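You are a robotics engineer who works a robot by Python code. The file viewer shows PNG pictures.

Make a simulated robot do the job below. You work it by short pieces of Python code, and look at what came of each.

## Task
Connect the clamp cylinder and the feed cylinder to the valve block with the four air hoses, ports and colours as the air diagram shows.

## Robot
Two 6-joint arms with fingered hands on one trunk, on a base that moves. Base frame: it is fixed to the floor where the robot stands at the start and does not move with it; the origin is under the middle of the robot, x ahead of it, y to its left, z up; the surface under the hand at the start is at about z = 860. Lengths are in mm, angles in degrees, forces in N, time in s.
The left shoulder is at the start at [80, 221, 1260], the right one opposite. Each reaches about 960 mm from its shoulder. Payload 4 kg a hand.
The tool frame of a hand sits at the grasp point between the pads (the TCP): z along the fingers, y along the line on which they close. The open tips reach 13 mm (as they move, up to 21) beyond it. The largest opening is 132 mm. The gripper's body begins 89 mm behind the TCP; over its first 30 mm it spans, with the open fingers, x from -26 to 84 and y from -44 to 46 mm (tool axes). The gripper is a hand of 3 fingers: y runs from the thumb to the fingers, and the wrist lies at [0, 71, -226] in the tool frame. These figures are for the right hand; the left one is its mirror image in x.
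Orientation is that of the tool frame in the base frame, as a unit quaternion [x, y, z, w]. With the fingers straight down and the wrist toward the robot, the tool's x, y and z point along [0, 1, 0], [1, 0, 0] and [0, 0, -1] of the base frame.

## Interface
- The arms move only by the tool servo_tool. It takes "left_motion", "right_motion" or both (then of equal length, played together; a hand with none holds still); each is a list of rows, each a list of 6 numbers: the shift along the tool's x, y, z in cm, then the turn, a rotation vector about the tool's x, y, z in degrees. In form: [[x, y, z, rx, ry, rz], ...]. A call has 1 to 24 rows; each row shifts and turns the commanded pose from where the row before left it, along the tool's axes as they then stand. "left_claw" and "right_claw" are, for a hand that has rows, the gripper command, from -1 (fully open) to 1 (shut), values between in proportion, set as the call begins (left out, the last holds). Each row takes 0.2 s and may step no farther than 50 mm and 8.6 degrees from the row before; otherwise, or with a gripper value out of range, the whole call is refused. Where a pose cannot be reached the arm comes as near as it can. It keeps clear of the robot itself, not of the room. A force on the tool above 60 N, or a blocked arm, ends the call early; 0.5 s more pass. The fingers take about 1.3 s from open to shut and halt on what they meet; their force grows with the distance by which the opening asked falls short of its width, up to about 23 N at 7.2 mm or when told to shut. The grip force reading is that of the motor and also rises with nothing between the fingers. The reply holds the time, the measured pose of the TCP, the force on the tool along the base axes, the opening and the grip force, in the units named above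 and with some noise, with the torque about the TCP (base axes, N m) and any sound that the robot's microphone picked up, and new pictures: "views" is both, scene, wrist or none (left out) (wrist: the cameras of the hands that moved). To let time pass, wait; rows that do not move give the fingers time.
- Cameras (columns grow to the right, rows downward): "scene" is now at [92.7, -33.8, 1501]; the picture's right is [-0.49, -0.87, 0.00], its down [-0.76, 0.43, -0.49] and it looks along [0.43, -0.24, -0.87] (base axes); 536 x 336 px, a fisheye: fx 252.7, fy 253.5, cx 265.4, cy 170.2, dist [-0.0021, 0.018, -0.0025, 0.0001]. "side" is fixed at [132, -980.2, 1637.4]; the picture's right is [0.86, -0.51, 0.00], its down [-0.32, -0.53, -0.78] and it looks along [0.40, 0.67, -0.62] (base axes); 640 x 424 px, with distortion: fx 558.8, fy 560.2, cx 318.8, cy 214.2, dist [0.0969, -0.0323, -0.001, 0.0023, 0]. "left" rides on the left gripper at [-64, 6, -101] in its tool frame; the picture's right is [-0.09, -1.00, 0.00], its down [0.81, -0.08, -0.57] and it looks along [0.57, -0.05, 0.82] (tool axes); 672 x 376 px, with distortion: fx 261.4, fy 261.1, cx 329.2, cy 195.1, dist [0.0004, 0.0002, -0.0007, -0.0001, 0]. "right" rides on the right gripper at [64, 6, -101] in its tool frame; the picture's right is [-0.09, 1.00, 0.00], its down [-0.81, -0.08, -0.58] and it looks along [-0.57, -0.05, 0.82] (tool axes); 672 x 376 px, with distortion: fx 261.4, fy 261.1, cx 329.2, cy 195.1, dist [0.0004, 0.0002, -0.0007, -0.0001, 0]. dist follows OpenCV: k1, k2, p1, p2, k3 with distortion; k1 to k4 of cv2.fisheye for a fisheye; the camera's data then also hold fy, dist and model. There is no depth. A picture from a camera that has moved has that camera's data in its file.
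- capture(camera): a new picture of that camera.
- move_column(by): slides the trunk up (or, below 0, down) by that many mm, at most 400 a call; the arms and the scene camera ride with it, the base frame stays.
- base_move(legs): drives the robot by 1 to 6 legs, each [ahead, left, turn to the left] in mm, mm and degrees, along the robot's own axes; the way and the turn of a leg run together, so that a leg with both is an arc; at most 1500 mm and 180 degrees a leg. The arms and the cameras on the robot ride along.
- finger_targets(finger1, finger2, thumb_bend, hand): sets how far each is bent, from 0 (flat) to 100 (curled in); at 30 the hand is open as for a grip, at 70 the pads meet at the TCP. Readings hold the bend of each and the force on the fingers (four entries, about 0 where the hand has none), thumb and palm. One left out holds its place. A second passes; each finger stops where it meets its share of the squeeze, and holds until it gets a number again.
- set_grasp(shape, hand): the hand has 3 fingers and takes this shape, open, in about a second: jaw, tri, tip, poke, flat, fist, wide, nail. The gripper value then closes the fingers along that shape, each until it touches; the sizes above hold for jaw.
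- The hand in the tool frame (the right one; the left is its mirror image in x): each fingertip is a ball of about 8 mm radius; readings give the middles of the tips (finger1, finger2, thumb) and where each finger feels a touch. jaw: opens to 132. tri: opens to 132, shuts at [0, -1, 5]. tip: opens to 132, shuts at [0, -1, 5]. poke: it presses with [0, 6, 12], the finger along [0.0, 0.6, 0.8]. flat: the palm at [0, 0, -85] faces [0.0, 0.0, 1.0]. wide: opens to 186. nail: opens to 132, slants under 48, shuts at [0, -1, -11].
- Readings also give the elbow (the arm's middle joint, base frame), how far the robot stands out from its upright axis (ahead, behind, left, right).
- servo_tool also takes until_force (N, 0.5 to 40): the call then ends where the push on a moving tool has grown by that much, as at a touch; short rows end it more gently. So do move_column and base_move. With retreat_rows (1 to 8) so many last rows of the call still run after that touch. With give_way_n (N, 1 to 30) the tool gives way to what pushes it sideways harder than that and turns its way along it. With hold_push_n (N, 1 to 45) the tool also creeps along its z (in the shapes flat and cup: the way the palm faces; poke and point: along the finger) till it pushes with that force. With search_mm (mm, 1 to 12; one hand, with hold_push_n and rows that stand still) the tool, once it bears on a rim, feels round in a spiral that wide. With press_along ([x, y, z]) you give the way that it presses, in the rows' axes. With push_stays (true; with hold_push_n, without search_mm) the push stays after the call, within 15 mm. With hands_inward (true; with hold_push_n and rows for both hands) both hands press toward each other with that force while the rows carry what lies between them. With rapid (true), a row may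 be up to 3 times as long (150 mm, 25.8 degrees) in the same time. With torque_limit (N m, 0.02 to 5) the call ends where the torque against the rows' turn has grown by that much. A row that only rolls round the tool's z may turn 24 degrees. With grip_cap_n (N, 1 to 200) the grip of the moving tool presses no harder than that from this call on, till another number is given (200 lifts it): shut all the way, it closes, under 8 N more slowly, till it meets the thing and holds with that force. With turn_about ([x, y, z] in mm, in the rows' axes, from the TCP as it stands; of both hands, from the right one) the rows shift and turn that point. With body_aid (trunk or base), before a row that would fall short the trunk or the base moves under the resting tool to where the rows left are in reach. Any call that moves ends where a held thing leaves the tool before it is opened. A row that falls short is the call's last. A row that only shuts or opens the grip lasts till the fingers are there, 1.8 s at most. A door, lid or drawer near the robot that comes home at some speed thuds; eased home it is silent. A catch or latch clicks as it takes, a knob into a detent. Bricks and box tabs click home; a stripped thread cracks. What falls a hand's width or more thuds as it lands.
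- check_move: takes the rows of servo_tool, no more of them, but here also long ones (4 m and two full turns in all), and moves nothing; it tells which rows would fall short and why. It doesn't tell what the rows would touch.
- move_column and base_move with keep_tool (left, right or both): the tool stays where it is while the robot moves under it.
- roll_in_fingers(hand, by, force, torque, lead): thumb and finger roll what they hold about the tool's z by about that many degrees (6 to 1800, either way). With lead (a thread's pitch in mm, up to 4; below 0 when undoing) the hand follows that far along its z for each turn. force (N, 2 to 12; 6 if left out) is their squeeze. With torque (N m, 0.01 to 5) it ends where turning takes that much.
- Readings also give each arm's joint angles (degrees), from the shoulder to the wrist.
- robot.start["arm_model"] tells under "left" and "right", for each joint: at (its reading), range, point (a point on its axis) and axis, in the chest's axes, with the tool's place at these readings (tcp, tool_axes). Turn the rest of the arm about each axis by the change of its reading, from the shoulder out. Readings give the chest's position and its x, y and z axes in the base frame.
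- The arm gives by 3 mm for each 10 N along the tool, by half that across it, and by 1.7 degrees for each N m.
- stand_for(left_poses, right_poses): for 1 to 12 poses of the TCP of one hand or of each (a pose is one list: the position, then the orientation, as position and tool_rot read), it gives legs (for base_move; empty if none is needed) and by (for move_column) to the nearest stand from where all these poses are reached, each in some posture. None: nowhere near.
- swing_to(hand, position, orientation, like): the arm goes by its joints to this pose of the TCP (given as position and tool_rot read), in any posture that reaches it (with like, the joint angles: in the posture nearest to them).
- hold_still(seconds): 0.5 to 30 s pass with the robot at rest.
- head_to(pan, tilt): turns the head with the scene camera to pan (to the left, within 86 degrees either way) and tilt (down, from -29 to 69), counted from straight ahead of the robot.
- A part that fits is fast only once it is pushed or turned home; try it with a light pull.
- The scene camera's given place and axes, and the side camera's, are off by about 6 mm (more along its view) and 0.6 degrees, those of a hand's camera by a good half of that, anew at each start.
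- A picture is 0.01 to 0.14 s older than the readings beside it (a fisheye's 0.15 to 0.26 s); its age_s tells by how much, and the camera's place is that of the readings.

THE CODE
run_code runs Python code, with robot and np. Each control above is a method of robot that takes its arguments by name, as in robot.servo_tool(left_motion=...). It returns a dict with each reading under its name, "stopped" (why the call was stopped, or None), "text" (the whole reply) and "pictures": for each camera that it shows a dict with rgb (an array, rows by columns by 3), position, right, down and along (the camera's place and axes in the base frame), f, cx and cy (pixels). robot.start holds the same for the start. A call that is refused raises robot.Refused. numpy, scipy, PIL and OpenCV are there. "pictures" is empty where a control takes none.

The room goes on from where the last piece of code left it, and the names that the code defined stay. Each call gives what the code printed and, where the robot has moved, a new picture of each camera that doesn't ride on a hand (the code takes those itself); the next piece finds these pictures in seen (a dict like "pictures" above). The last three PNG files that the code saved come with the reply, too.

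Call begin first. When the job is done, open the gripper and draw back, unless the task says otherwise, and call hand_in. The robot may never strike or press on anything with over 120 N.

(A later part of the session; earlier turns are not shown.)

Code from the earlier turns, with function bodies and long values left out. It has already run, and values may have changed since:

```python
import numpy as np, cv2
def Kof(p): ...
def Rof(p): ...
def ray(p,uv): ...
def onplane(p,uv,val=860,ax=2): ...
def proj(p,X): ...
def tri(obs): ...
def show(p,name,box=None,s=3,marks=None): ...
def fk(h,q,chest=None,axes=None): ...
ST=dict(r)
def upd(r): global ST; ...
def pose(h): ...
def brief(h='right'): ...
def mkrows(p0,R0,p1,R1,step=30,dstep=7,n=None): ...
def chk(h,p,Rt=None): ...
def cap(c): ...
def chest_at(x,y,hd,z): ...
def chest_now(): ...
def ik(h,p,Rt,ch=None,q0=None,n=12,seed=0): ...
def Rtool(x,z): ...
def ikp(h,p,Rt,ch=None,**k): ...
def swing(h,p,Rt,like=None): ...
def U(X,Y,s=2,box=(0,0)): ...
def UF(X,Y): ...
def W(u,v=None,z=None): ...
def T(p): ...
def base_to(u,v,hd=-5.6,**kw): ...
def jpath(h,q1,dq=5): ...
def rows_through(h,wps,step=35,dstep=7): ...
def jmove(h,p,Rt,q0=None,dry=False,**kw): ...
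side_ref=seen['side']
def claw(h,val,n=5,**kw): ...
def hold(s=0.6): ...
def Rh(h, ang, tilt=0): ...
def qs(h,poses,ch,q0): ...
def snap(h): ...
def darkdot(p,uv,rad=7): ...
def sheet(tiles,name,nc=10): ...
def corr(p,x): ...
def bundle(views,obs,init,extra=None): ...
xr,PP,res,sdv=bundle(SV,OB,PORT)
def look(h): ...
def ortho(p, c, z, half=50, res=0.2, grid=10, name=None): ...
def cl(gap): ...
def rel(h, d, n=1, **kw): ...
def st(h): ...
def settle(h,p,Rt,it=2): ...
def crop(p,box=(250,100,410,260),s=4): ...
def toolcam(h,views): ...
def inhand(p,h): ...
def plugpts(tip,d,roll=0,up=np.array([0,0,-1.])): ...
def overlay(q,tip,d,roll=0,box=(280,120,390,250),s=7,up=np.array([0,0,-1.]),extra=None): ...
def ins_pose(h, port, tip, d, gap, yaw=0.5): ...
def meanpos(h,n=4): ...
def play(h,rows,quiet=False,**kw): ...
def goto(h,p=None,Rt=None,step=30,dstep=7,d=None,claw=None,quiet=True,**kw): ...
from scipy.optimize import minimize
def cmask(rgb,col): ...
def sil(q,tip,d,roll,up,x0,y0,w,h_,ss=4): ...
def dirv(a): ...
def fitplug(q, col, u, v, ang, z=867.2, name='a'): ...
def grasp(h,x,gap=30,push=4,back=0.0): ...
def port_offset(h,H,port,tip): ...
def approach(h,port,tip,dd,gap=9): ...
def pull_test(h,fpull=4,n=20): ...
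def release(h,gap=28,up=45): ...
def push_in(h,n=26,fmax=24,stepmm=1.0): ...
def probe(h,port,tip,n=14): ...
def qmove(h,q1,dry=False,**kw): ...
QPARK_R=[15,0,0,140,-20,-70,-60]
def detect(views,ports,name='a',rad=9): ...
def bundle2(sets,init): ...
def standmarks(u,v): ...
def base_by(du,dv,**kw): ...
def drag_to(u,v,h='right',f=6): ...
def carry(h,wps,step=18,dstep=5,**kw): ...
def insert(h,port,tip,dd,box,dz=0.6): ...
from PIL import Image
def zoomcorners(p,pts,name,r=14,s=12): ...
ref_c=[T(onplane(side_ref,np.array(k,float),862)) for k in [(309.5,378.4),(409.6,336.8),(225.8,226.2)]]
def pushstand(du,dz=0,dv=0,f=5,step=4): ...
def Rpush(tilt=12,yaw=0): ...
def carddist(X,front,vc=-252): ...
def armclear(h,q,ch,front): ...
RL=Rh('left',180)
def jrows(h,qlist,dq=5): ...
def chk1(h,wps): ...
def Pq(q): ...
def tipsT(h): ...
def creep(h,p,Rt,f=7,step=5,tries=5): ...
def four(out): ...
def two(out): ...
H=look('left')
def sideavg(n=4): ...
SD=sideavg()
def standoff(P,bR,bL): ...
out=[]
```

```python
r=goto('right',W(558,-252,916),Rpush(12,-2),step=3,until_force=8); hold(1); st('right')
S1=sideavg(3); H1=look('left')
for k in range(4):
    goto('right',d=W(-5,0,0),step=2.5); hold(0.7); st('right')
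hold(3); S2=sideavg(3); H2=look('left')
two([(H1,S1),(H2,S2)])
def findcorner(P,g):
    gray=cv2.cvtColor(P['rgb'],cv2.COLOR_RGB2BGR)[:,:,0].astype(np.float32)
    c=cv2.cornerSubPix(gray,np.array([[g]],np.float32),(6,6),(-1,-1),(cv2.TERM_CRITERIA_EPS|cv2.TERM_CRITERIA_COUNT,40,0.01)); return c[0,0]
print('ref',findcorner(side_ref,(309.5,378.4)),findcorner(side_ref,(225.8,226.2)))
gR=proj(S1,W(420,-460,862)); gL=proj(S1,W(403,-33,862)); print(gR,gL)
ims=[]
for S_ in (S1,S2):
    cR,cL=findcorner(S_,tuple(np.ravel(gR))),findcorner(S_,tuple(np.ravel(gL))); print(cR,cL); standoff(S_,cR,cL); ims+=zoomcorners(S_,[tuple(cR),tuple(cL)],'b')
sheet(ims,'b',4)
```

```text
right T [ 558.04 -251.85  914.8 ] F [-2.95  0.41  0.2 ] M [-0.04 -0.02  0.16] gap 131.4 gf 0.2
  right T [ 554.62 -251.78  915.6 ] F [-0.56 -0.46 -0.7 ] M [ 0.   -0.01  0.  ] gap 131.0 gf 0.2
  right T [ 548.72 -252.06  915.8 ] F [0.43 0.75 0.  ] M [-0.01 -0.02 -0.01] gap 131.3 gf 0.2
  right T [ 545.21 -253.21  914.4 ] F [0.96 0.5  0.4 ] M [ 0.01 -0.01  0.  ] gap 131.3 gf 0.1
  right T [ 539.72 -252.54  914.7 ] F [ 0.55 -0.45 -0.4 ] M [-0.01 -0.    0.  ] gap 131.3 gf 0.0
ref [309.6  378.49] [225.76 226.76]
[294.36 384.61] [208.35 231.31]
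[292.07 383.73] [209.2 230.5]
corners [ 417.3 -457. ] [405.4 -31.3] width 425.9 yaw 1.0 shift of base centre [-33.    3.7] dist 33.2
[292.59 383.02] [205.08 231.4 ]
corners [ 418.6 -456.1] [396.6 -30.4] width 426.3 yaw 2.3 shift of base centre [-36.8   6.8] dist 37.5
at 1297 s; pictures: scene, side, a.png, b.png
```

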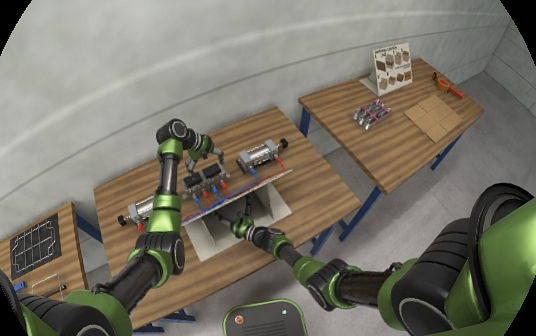

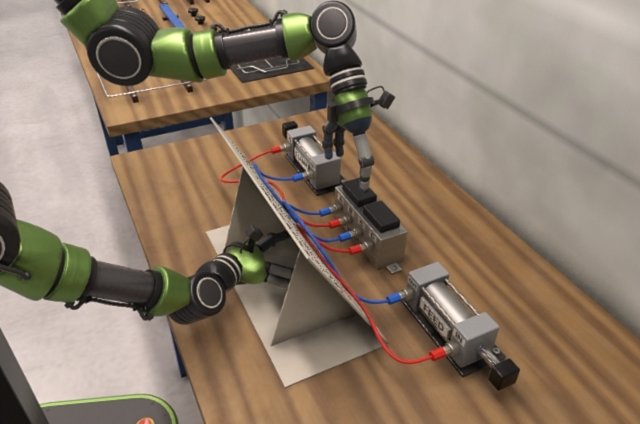

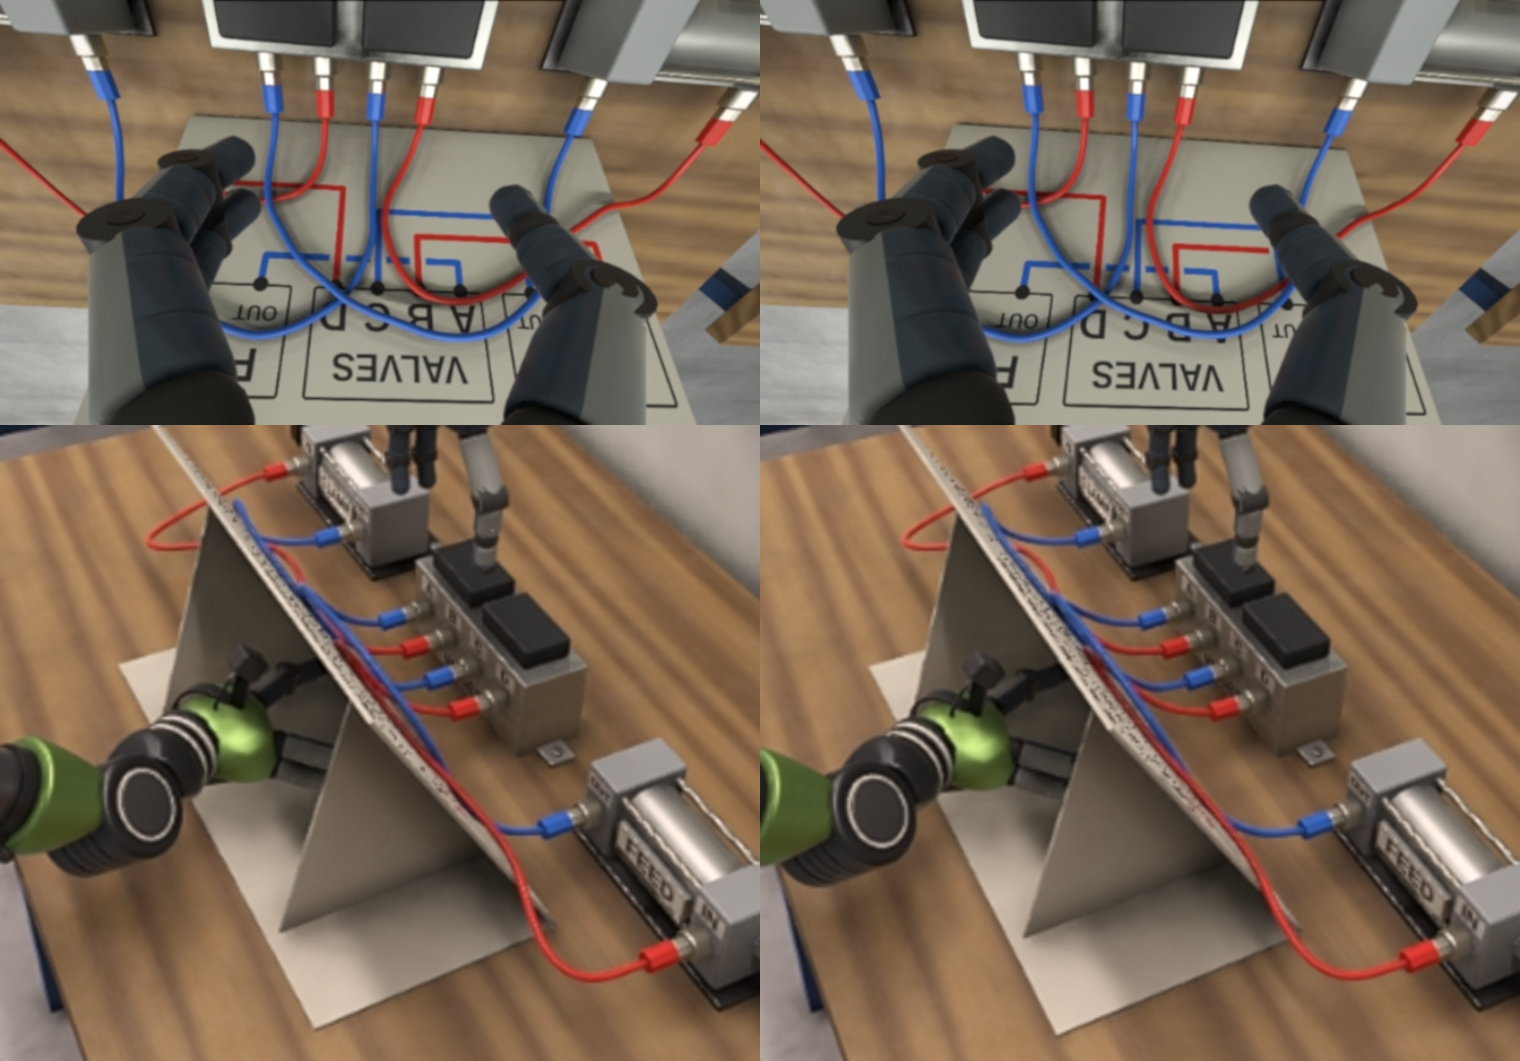

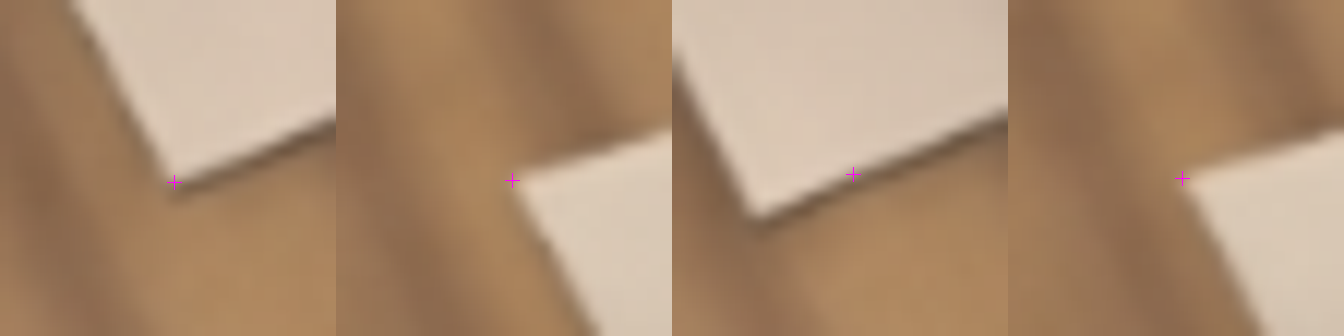

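```python
from scipy.ndimage import map_coordinates
def fitstand(P,g0):
    # match the patches round the two rear corners against the start picture
    out=[]
    for cref,g in zip([(309.6,378.5),(225.8,226.5)],g0):
        def blue(Q): 
            a=Q['rgb'].astype(np.float32); return np.clip((a[:,:,2]-100)/60,0,1)
        A=blue(side_ref); B=blue(P); yy,xx=np.mgrid[-7:8,-7:8]
        t=map_coordinates(A,[cref[1]+yy,cref[0]+xx],order=1)
        cost=lambda c:float(((map_coordinates(B,[c[1]+yy,c[0]+xx],order=1)-t)**2).sum())
        best=min(((cost((g[0]+dx,g[1]+dy)),g[0]+dx,g[1]+dy) for dx in range(-14,15) for dy in range(-10,11)))
        s=minimize(cost,best[1:],method='Nelder-Mead',options=dict(initial_simplex=np.array(best[1:])+np.array([[0,0],[.5,0],[0,.5]]))); out.append(s.x)
    standoff(P,*out); return out
c1=fitstand(S1,[(292,384),(209,230)]); c2=fitstand(S2,[(286,386),(205,231)])
goto('right',d=W(-15,0,0),step=4)
for k in range(3):
    hold(10); S3=sideavg(3); c3=fitstand(S3,c2)
sheet(zoomcorners(S3,[tuple(c) for c in c3],'b'),'b',2)
show(S3,'a',box=(180,100,500,400),s=4)
```

```text
corners [ 417.4 -457.2] [405.9 -31.2] width 426.2 yaw 0.9 shift of base centre [-32.7   3.5] dist 32.9
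corners [ 404.6 -456.7] [397.1 -30.2] width 426.6 yaw 0.4 shift of base centre [-43.5   3.4] dist 43.6
corners [ 404.6 -456.7] [397.1 -30.2] width 426.6 yaw 0.4 shift of base centre [-43.5   3.4] dist 43.6
corners [ 404.6 -456.7] [397.  -30.2] width 426.6 yaw 0.4 shift of base centre [-43.5   3.4] dist 43.6
corners [ 404.6 -456.7] [397.1 -30.2] width 426.6 yaw 0.4 shift of base centre [-43.5   3.4] dist 43.6
at 1329 s; pictures: scene, side, b.png, a.png
```

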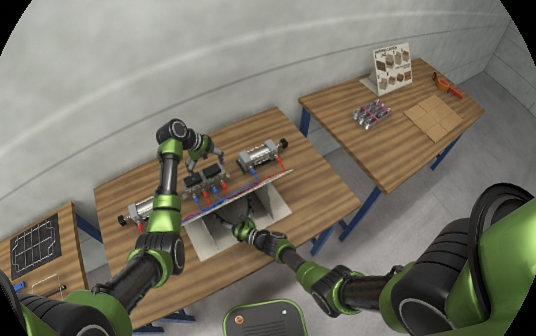

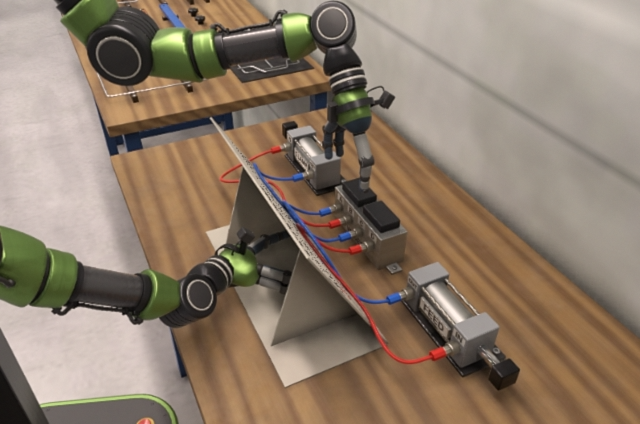

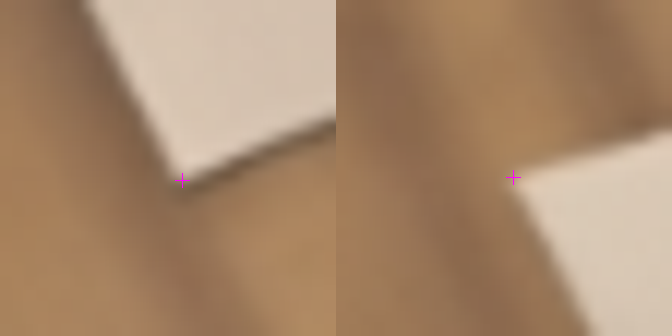

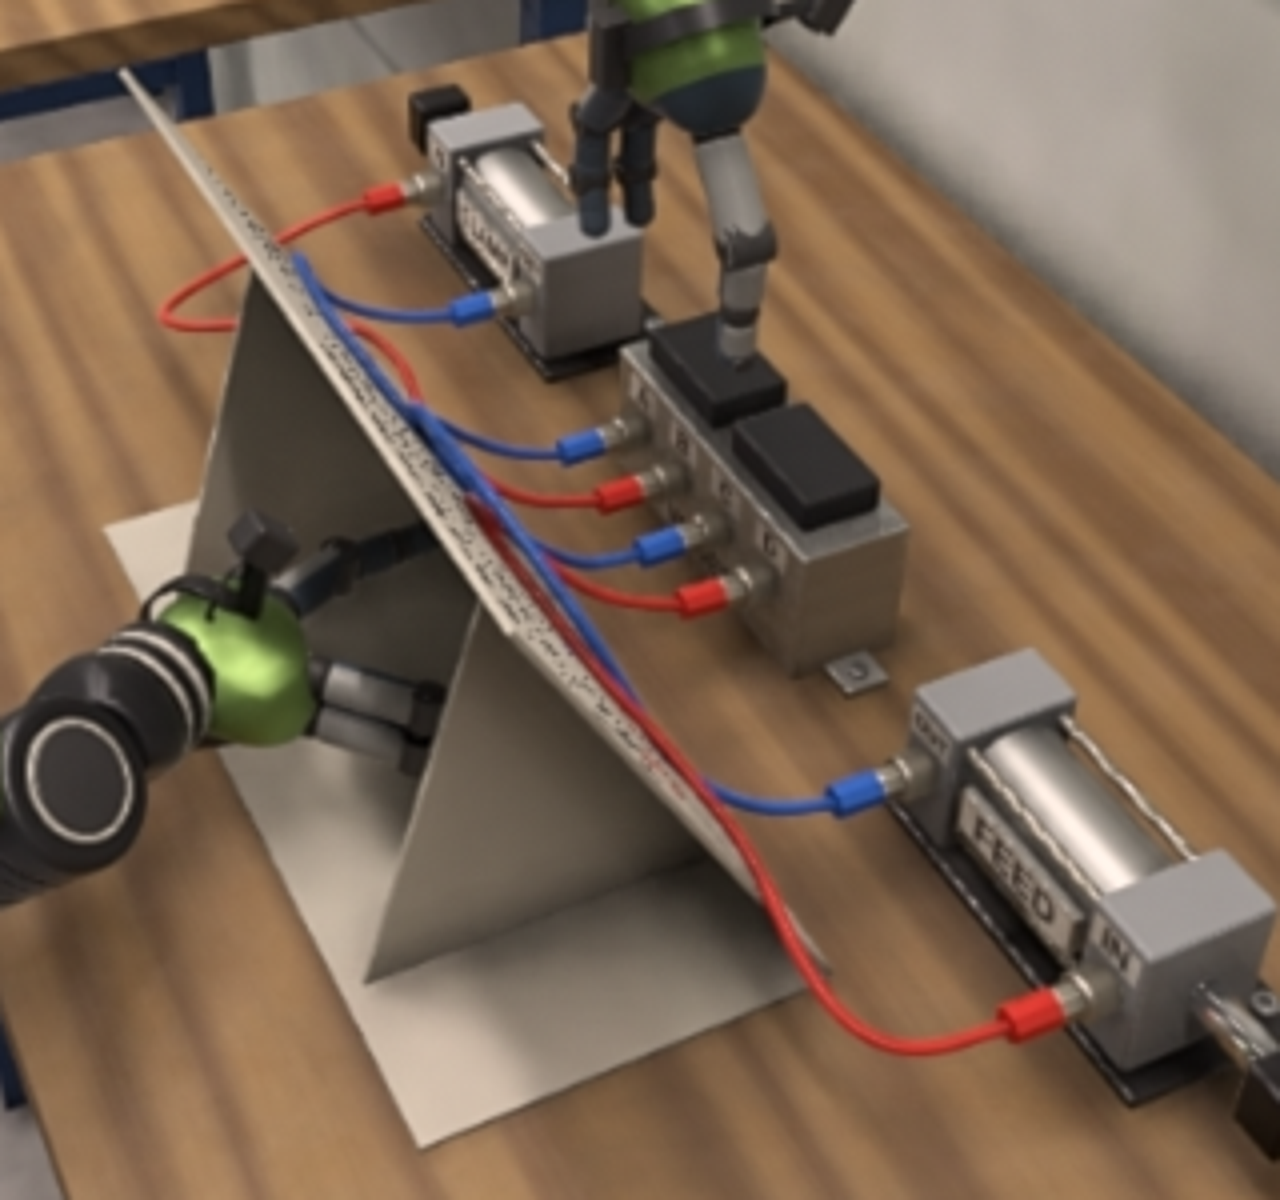

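```python
P0=robot.start['pictures'].get('side')
if P0 is not None:
    Q0=dict(side_ref); Q0['rgb']=P0['rgb']; print('start picture vs reference:'); fitstand(Q0,[(309.6,378.5),(225.8,226.5)])
goto('right',W(545,-252,916),Rpush(12,-2),step=4,until_force=6)
r=goto('right',W(569,-252,916),Rpush(12,-2),step=2.5,until_force=10); hold(1); st('right')
S1=sideavg(3); H1=look('left'); c1=fitstand(S1,[(297,381),(213,229)])
goto('right',d=W(-40,0,0),step=2); hold(3); st('right')
S2=sideavg(3); H2=look('left'); c2=fitstand(S2,[(290,384),(208,230)])
two([(H1,S1),(H2,S2)])
```

```text
start picture vs reference:
corners [ 446.8 -460.2] [441.8 -33.8] width 426.4 yaw 0.0 shift of base centre [-0.  -0.7] dist 0.7
  right T [ 566.26 -252.65  914.8 ] F [-3.87 -0.48 -1.1 ] M [ 0.   -0.04  0.03] gap 131.3 gf 0.2
corners [ 425.  -457.4] [415.3 -31.3] width 426.2 yaw 0.7 shift of base centre [-24.2   3. ] dist 24.4
  right T [ 527.05 -253.48  914.8 ] F [-0.68 -0.27  0.2 ] M [ 0.01 -0.02 -0.04] gap 130.3 gf 0.1
corners [ 415.4 -458.3] [403.6 -31.8] width 426.6 yaw 0.9 shift of base centre [-34.8   2.7] dist 35.0
at 1343 s; pictures: scene, side, a.png
```

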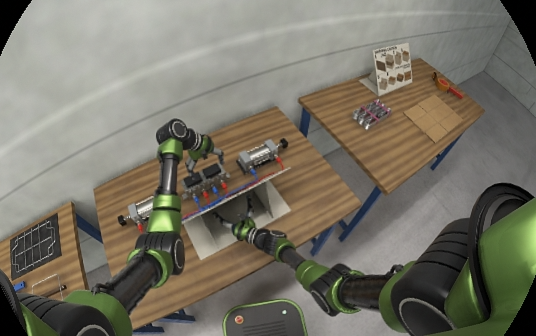

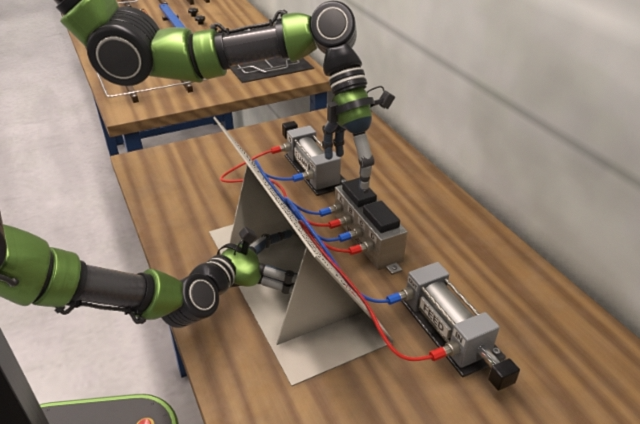

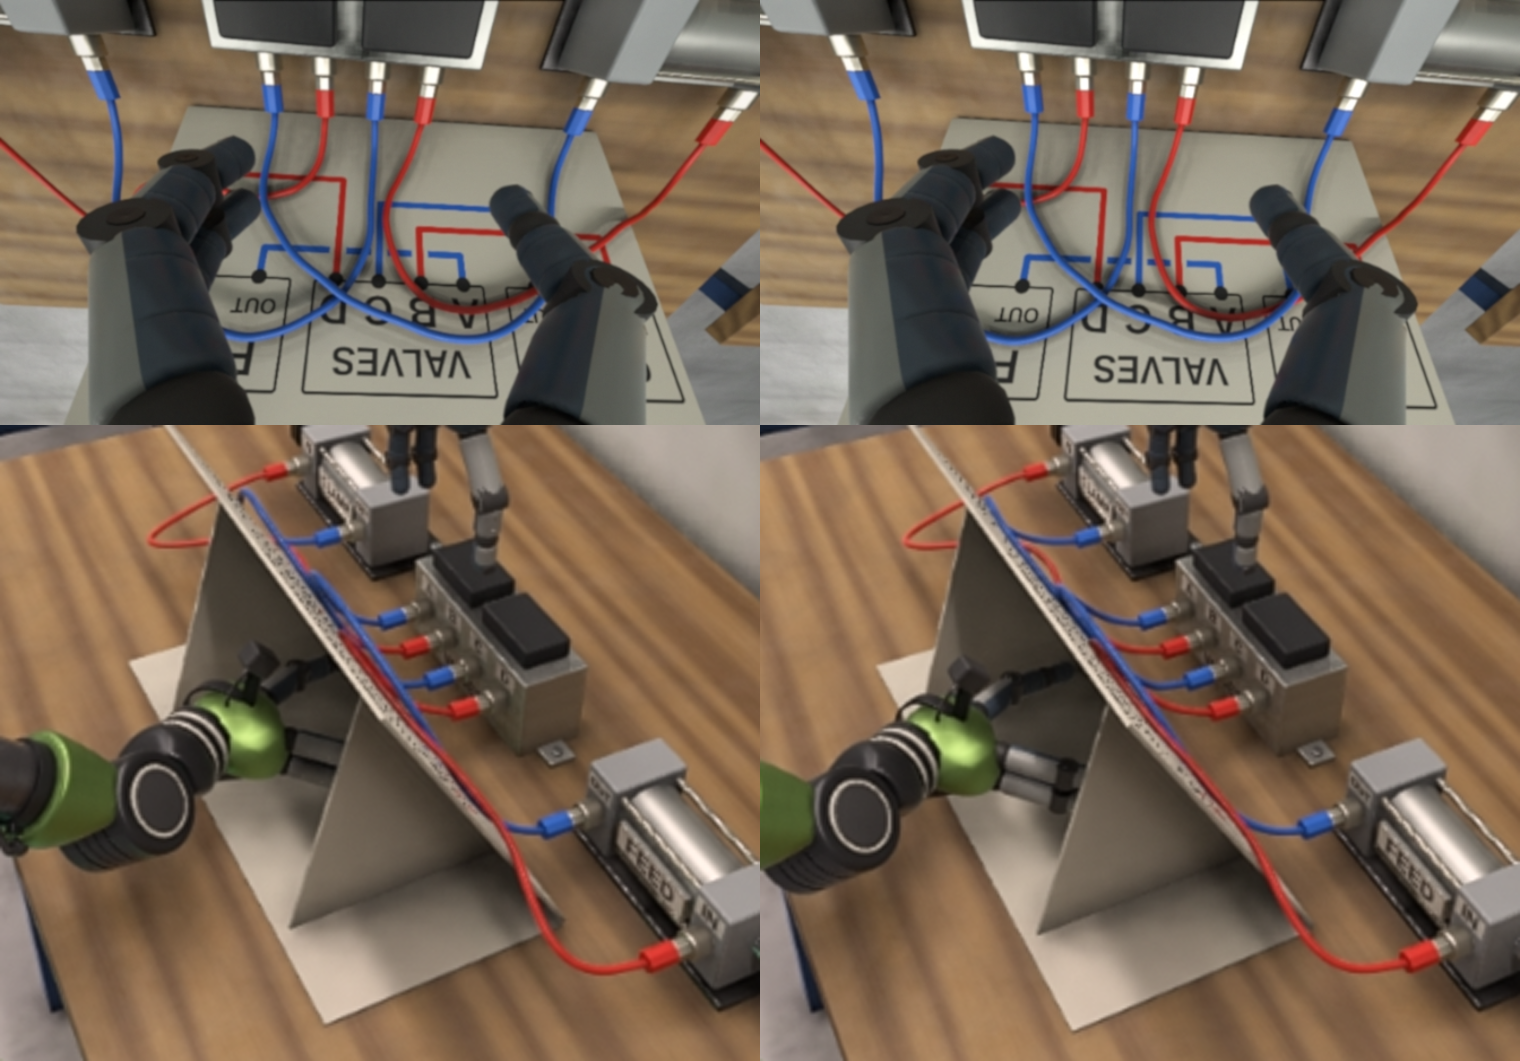

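```python
goto('right',W(370,-252,925),Rpush(12),step=12); st('right')
claw('left',-1,5)
Hs=[]
for v in (-260,-60,70):
    q=qs('left',[(W(665,v,1060),RL)],chest_now(),np.array(ST['left_joint angles'])); print(v,q)
    if q[0]=='none': continue
    goto('left',W(665,v,1060),RL,step=20); hold(0.6); Hs.append(look('left'))
tiles=[]
for k in ['cIN','cOUT','A','B','C','D','fOUT','fIN']:
    pv=T(PP[k]); H=min(Hs,key=lambda H:abs(T(H['position'])[1]-pv[1]))
    im=ortho(H,(pv[0]-12,pv[1]),904,36,0.2,0).copy(); cv2.putText(im,k,(5,22),0,0.8,(255,255,0),2); tiles.append(im)
sheet(tiles,'a',4)
show(Hs[0],'b',s=2)
```

```text
right T [ 369.76 -253.03  926.2 ] F [-0.19 -0.12 -1.1 ] M [-0.05 -0.    0.01] gap 130.3 gf 0.0
-260 ['58/-76/114']
-60 ['76/-94/103']
70 ['76/-103/92']
at 1357 s; pictures: scene, side, a.png, b.png
```

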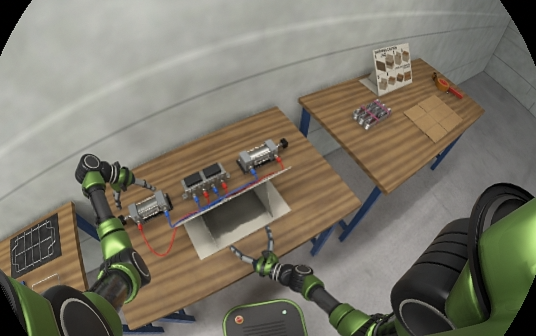

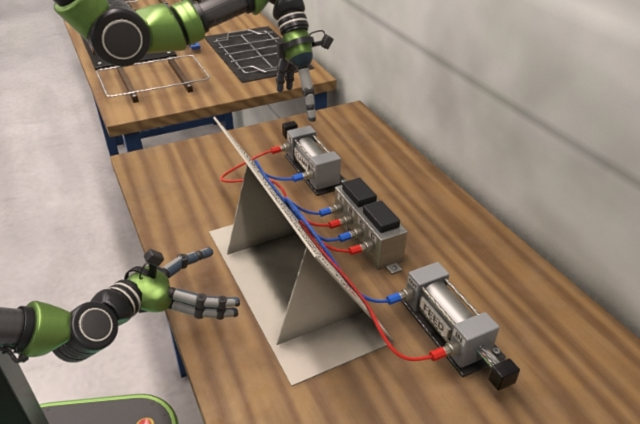

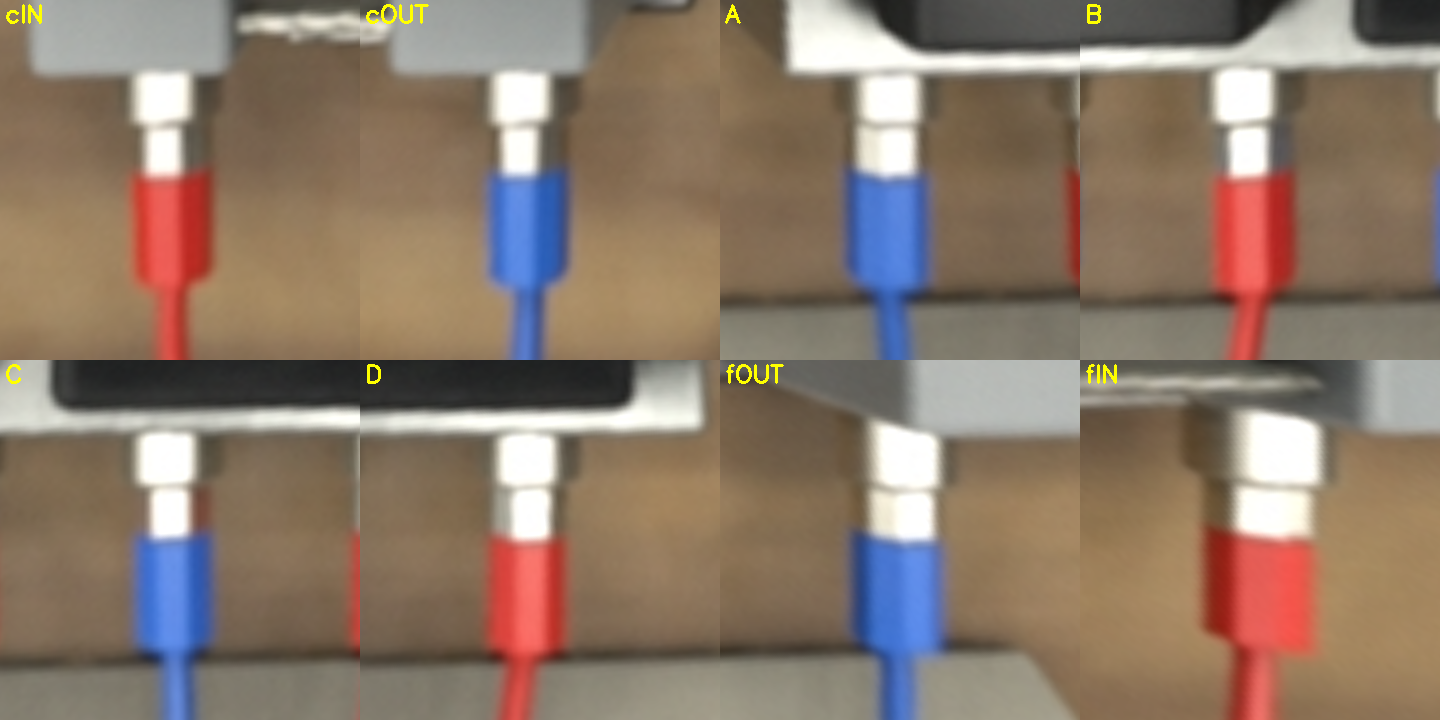

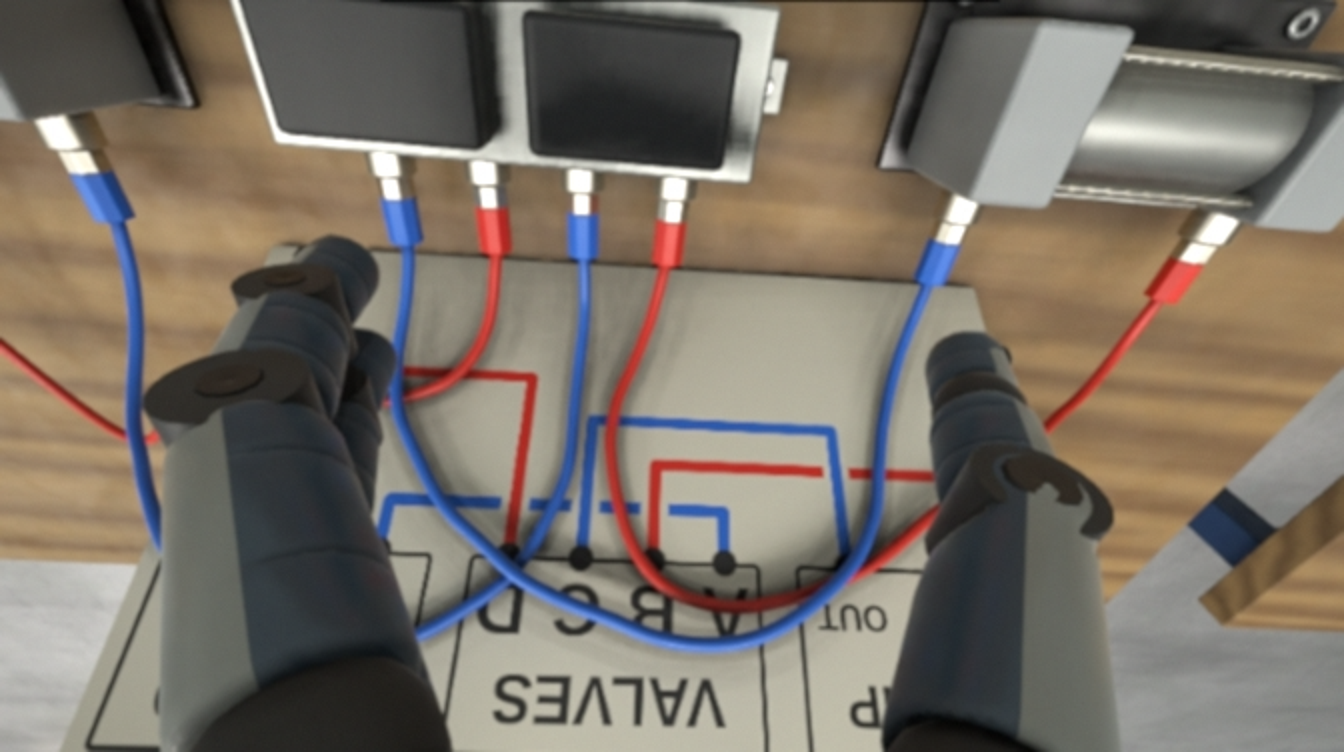

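```python
path=qmove('left',QPARK_R,dry=True)
m=min(min(carddist(a[0],605).min()-90,carddist(a[2][3],605).min()-80,carddist(a[2][5],605).min()-70) for a in path); print('clearance',m,'lowest',min(a[0][2] for a in path))
if m>20 and min(a[0][2] for a in path)>1040: qmove('left',QPARK_R)
base_by(-230,0); st('left'); st('right')
r=upd(robot.head_to(pan=10,tilt=45))
hold(20)
S3=sideavg(3); c3=fitstand(S3,c2)
Image.fromarray(np.vstack([cv2.resize(Q['rgb'],(960,636),interpolation=cv2.INTER_CUBIC) for Q in (robot.start['pictures']['side'],S3)])).save('a.png')
print([l for l in r['text'].split('\n') if 'stops' in l])
```

```text
tcp range [ 649.44   29.94 1064.96] [ 759.2    89.92 1396.7 ] end [ 649.44   30.51 1396.7 ] elbow [ 170.3    79.05 1201.06] wrist [ 418.51   58.72 1438.67] z axis [ 0.92 -0.39 -0.06]
clearance 109.63714127117726 lowest 1064.9619720958126
tcp range [ 649.44   29.94 1064.96] [ 759.2    89.92 1396.7 ] end [ 649.44   30.51 1396.7 ] elbow [ 170.3    79.05 1201.06] wrist [ 418.51   58.72 1438.67] z axis [ 0.92 -0.39 -0.06]
t 1364.0 left pos [ 649.   -33.1 1395.9] q [ 15.3  -0.7   0.  140.5 -19.9 -69.4 -59.9] F [-0.5  0.3 -0.2] M [-0.02, 0.03, -0.02] gap 131.3 gf 0.0 stop None
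base [-240.05  -97.29] -25.8 None
  left T [ 423.27   29.24 1396.7 ] F [ 0.06 -0.6  -0.6 ] M [-0.06 -0.01  0.03] gap 131.3 gf 0.0
  right T [ 143.92 -254.47  925.6 ] F [-0.84  0.42  0.3 ] M [-0.    0.01 -0.01] gap 130.3 gf 0.1
corners [ 415.3 -458.3] [403.6 -31.6] width 426.8 yaw 0.9 shift of base centre [-34.9   2.8] dist 35.0
['stops so far: 1']
at 1388 s; pictures: scene, side, a.png
```

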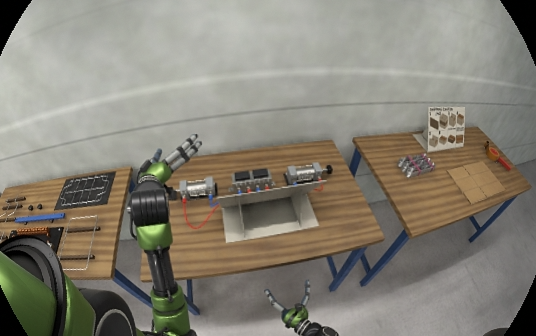

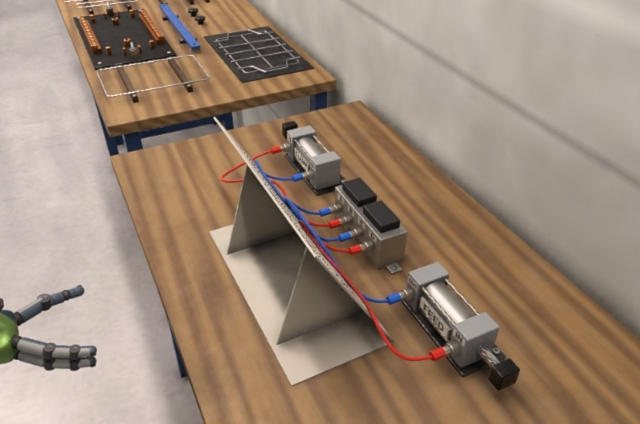

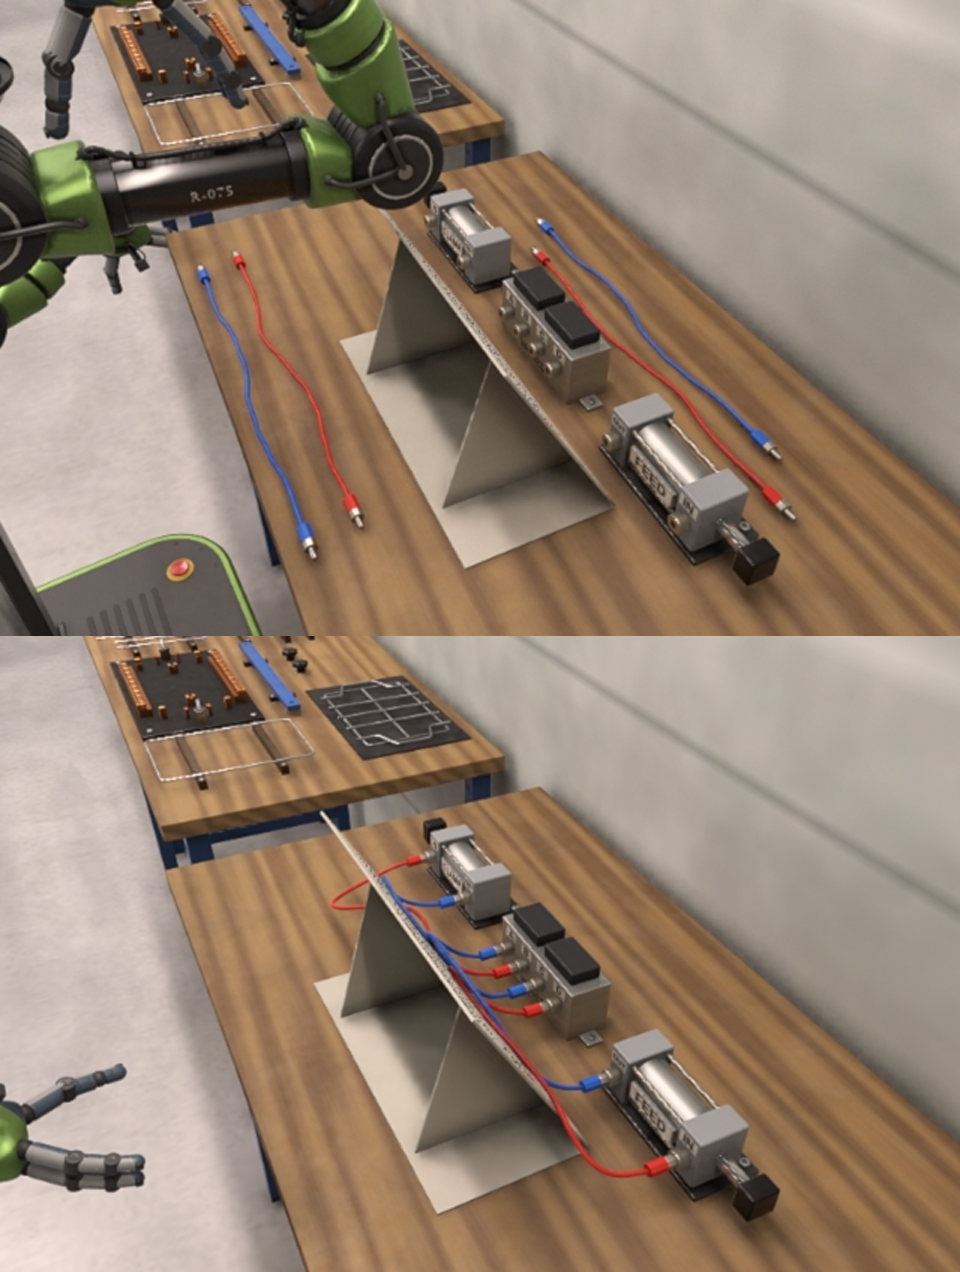

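Request:
hand_in()

```text
Handed in.
```

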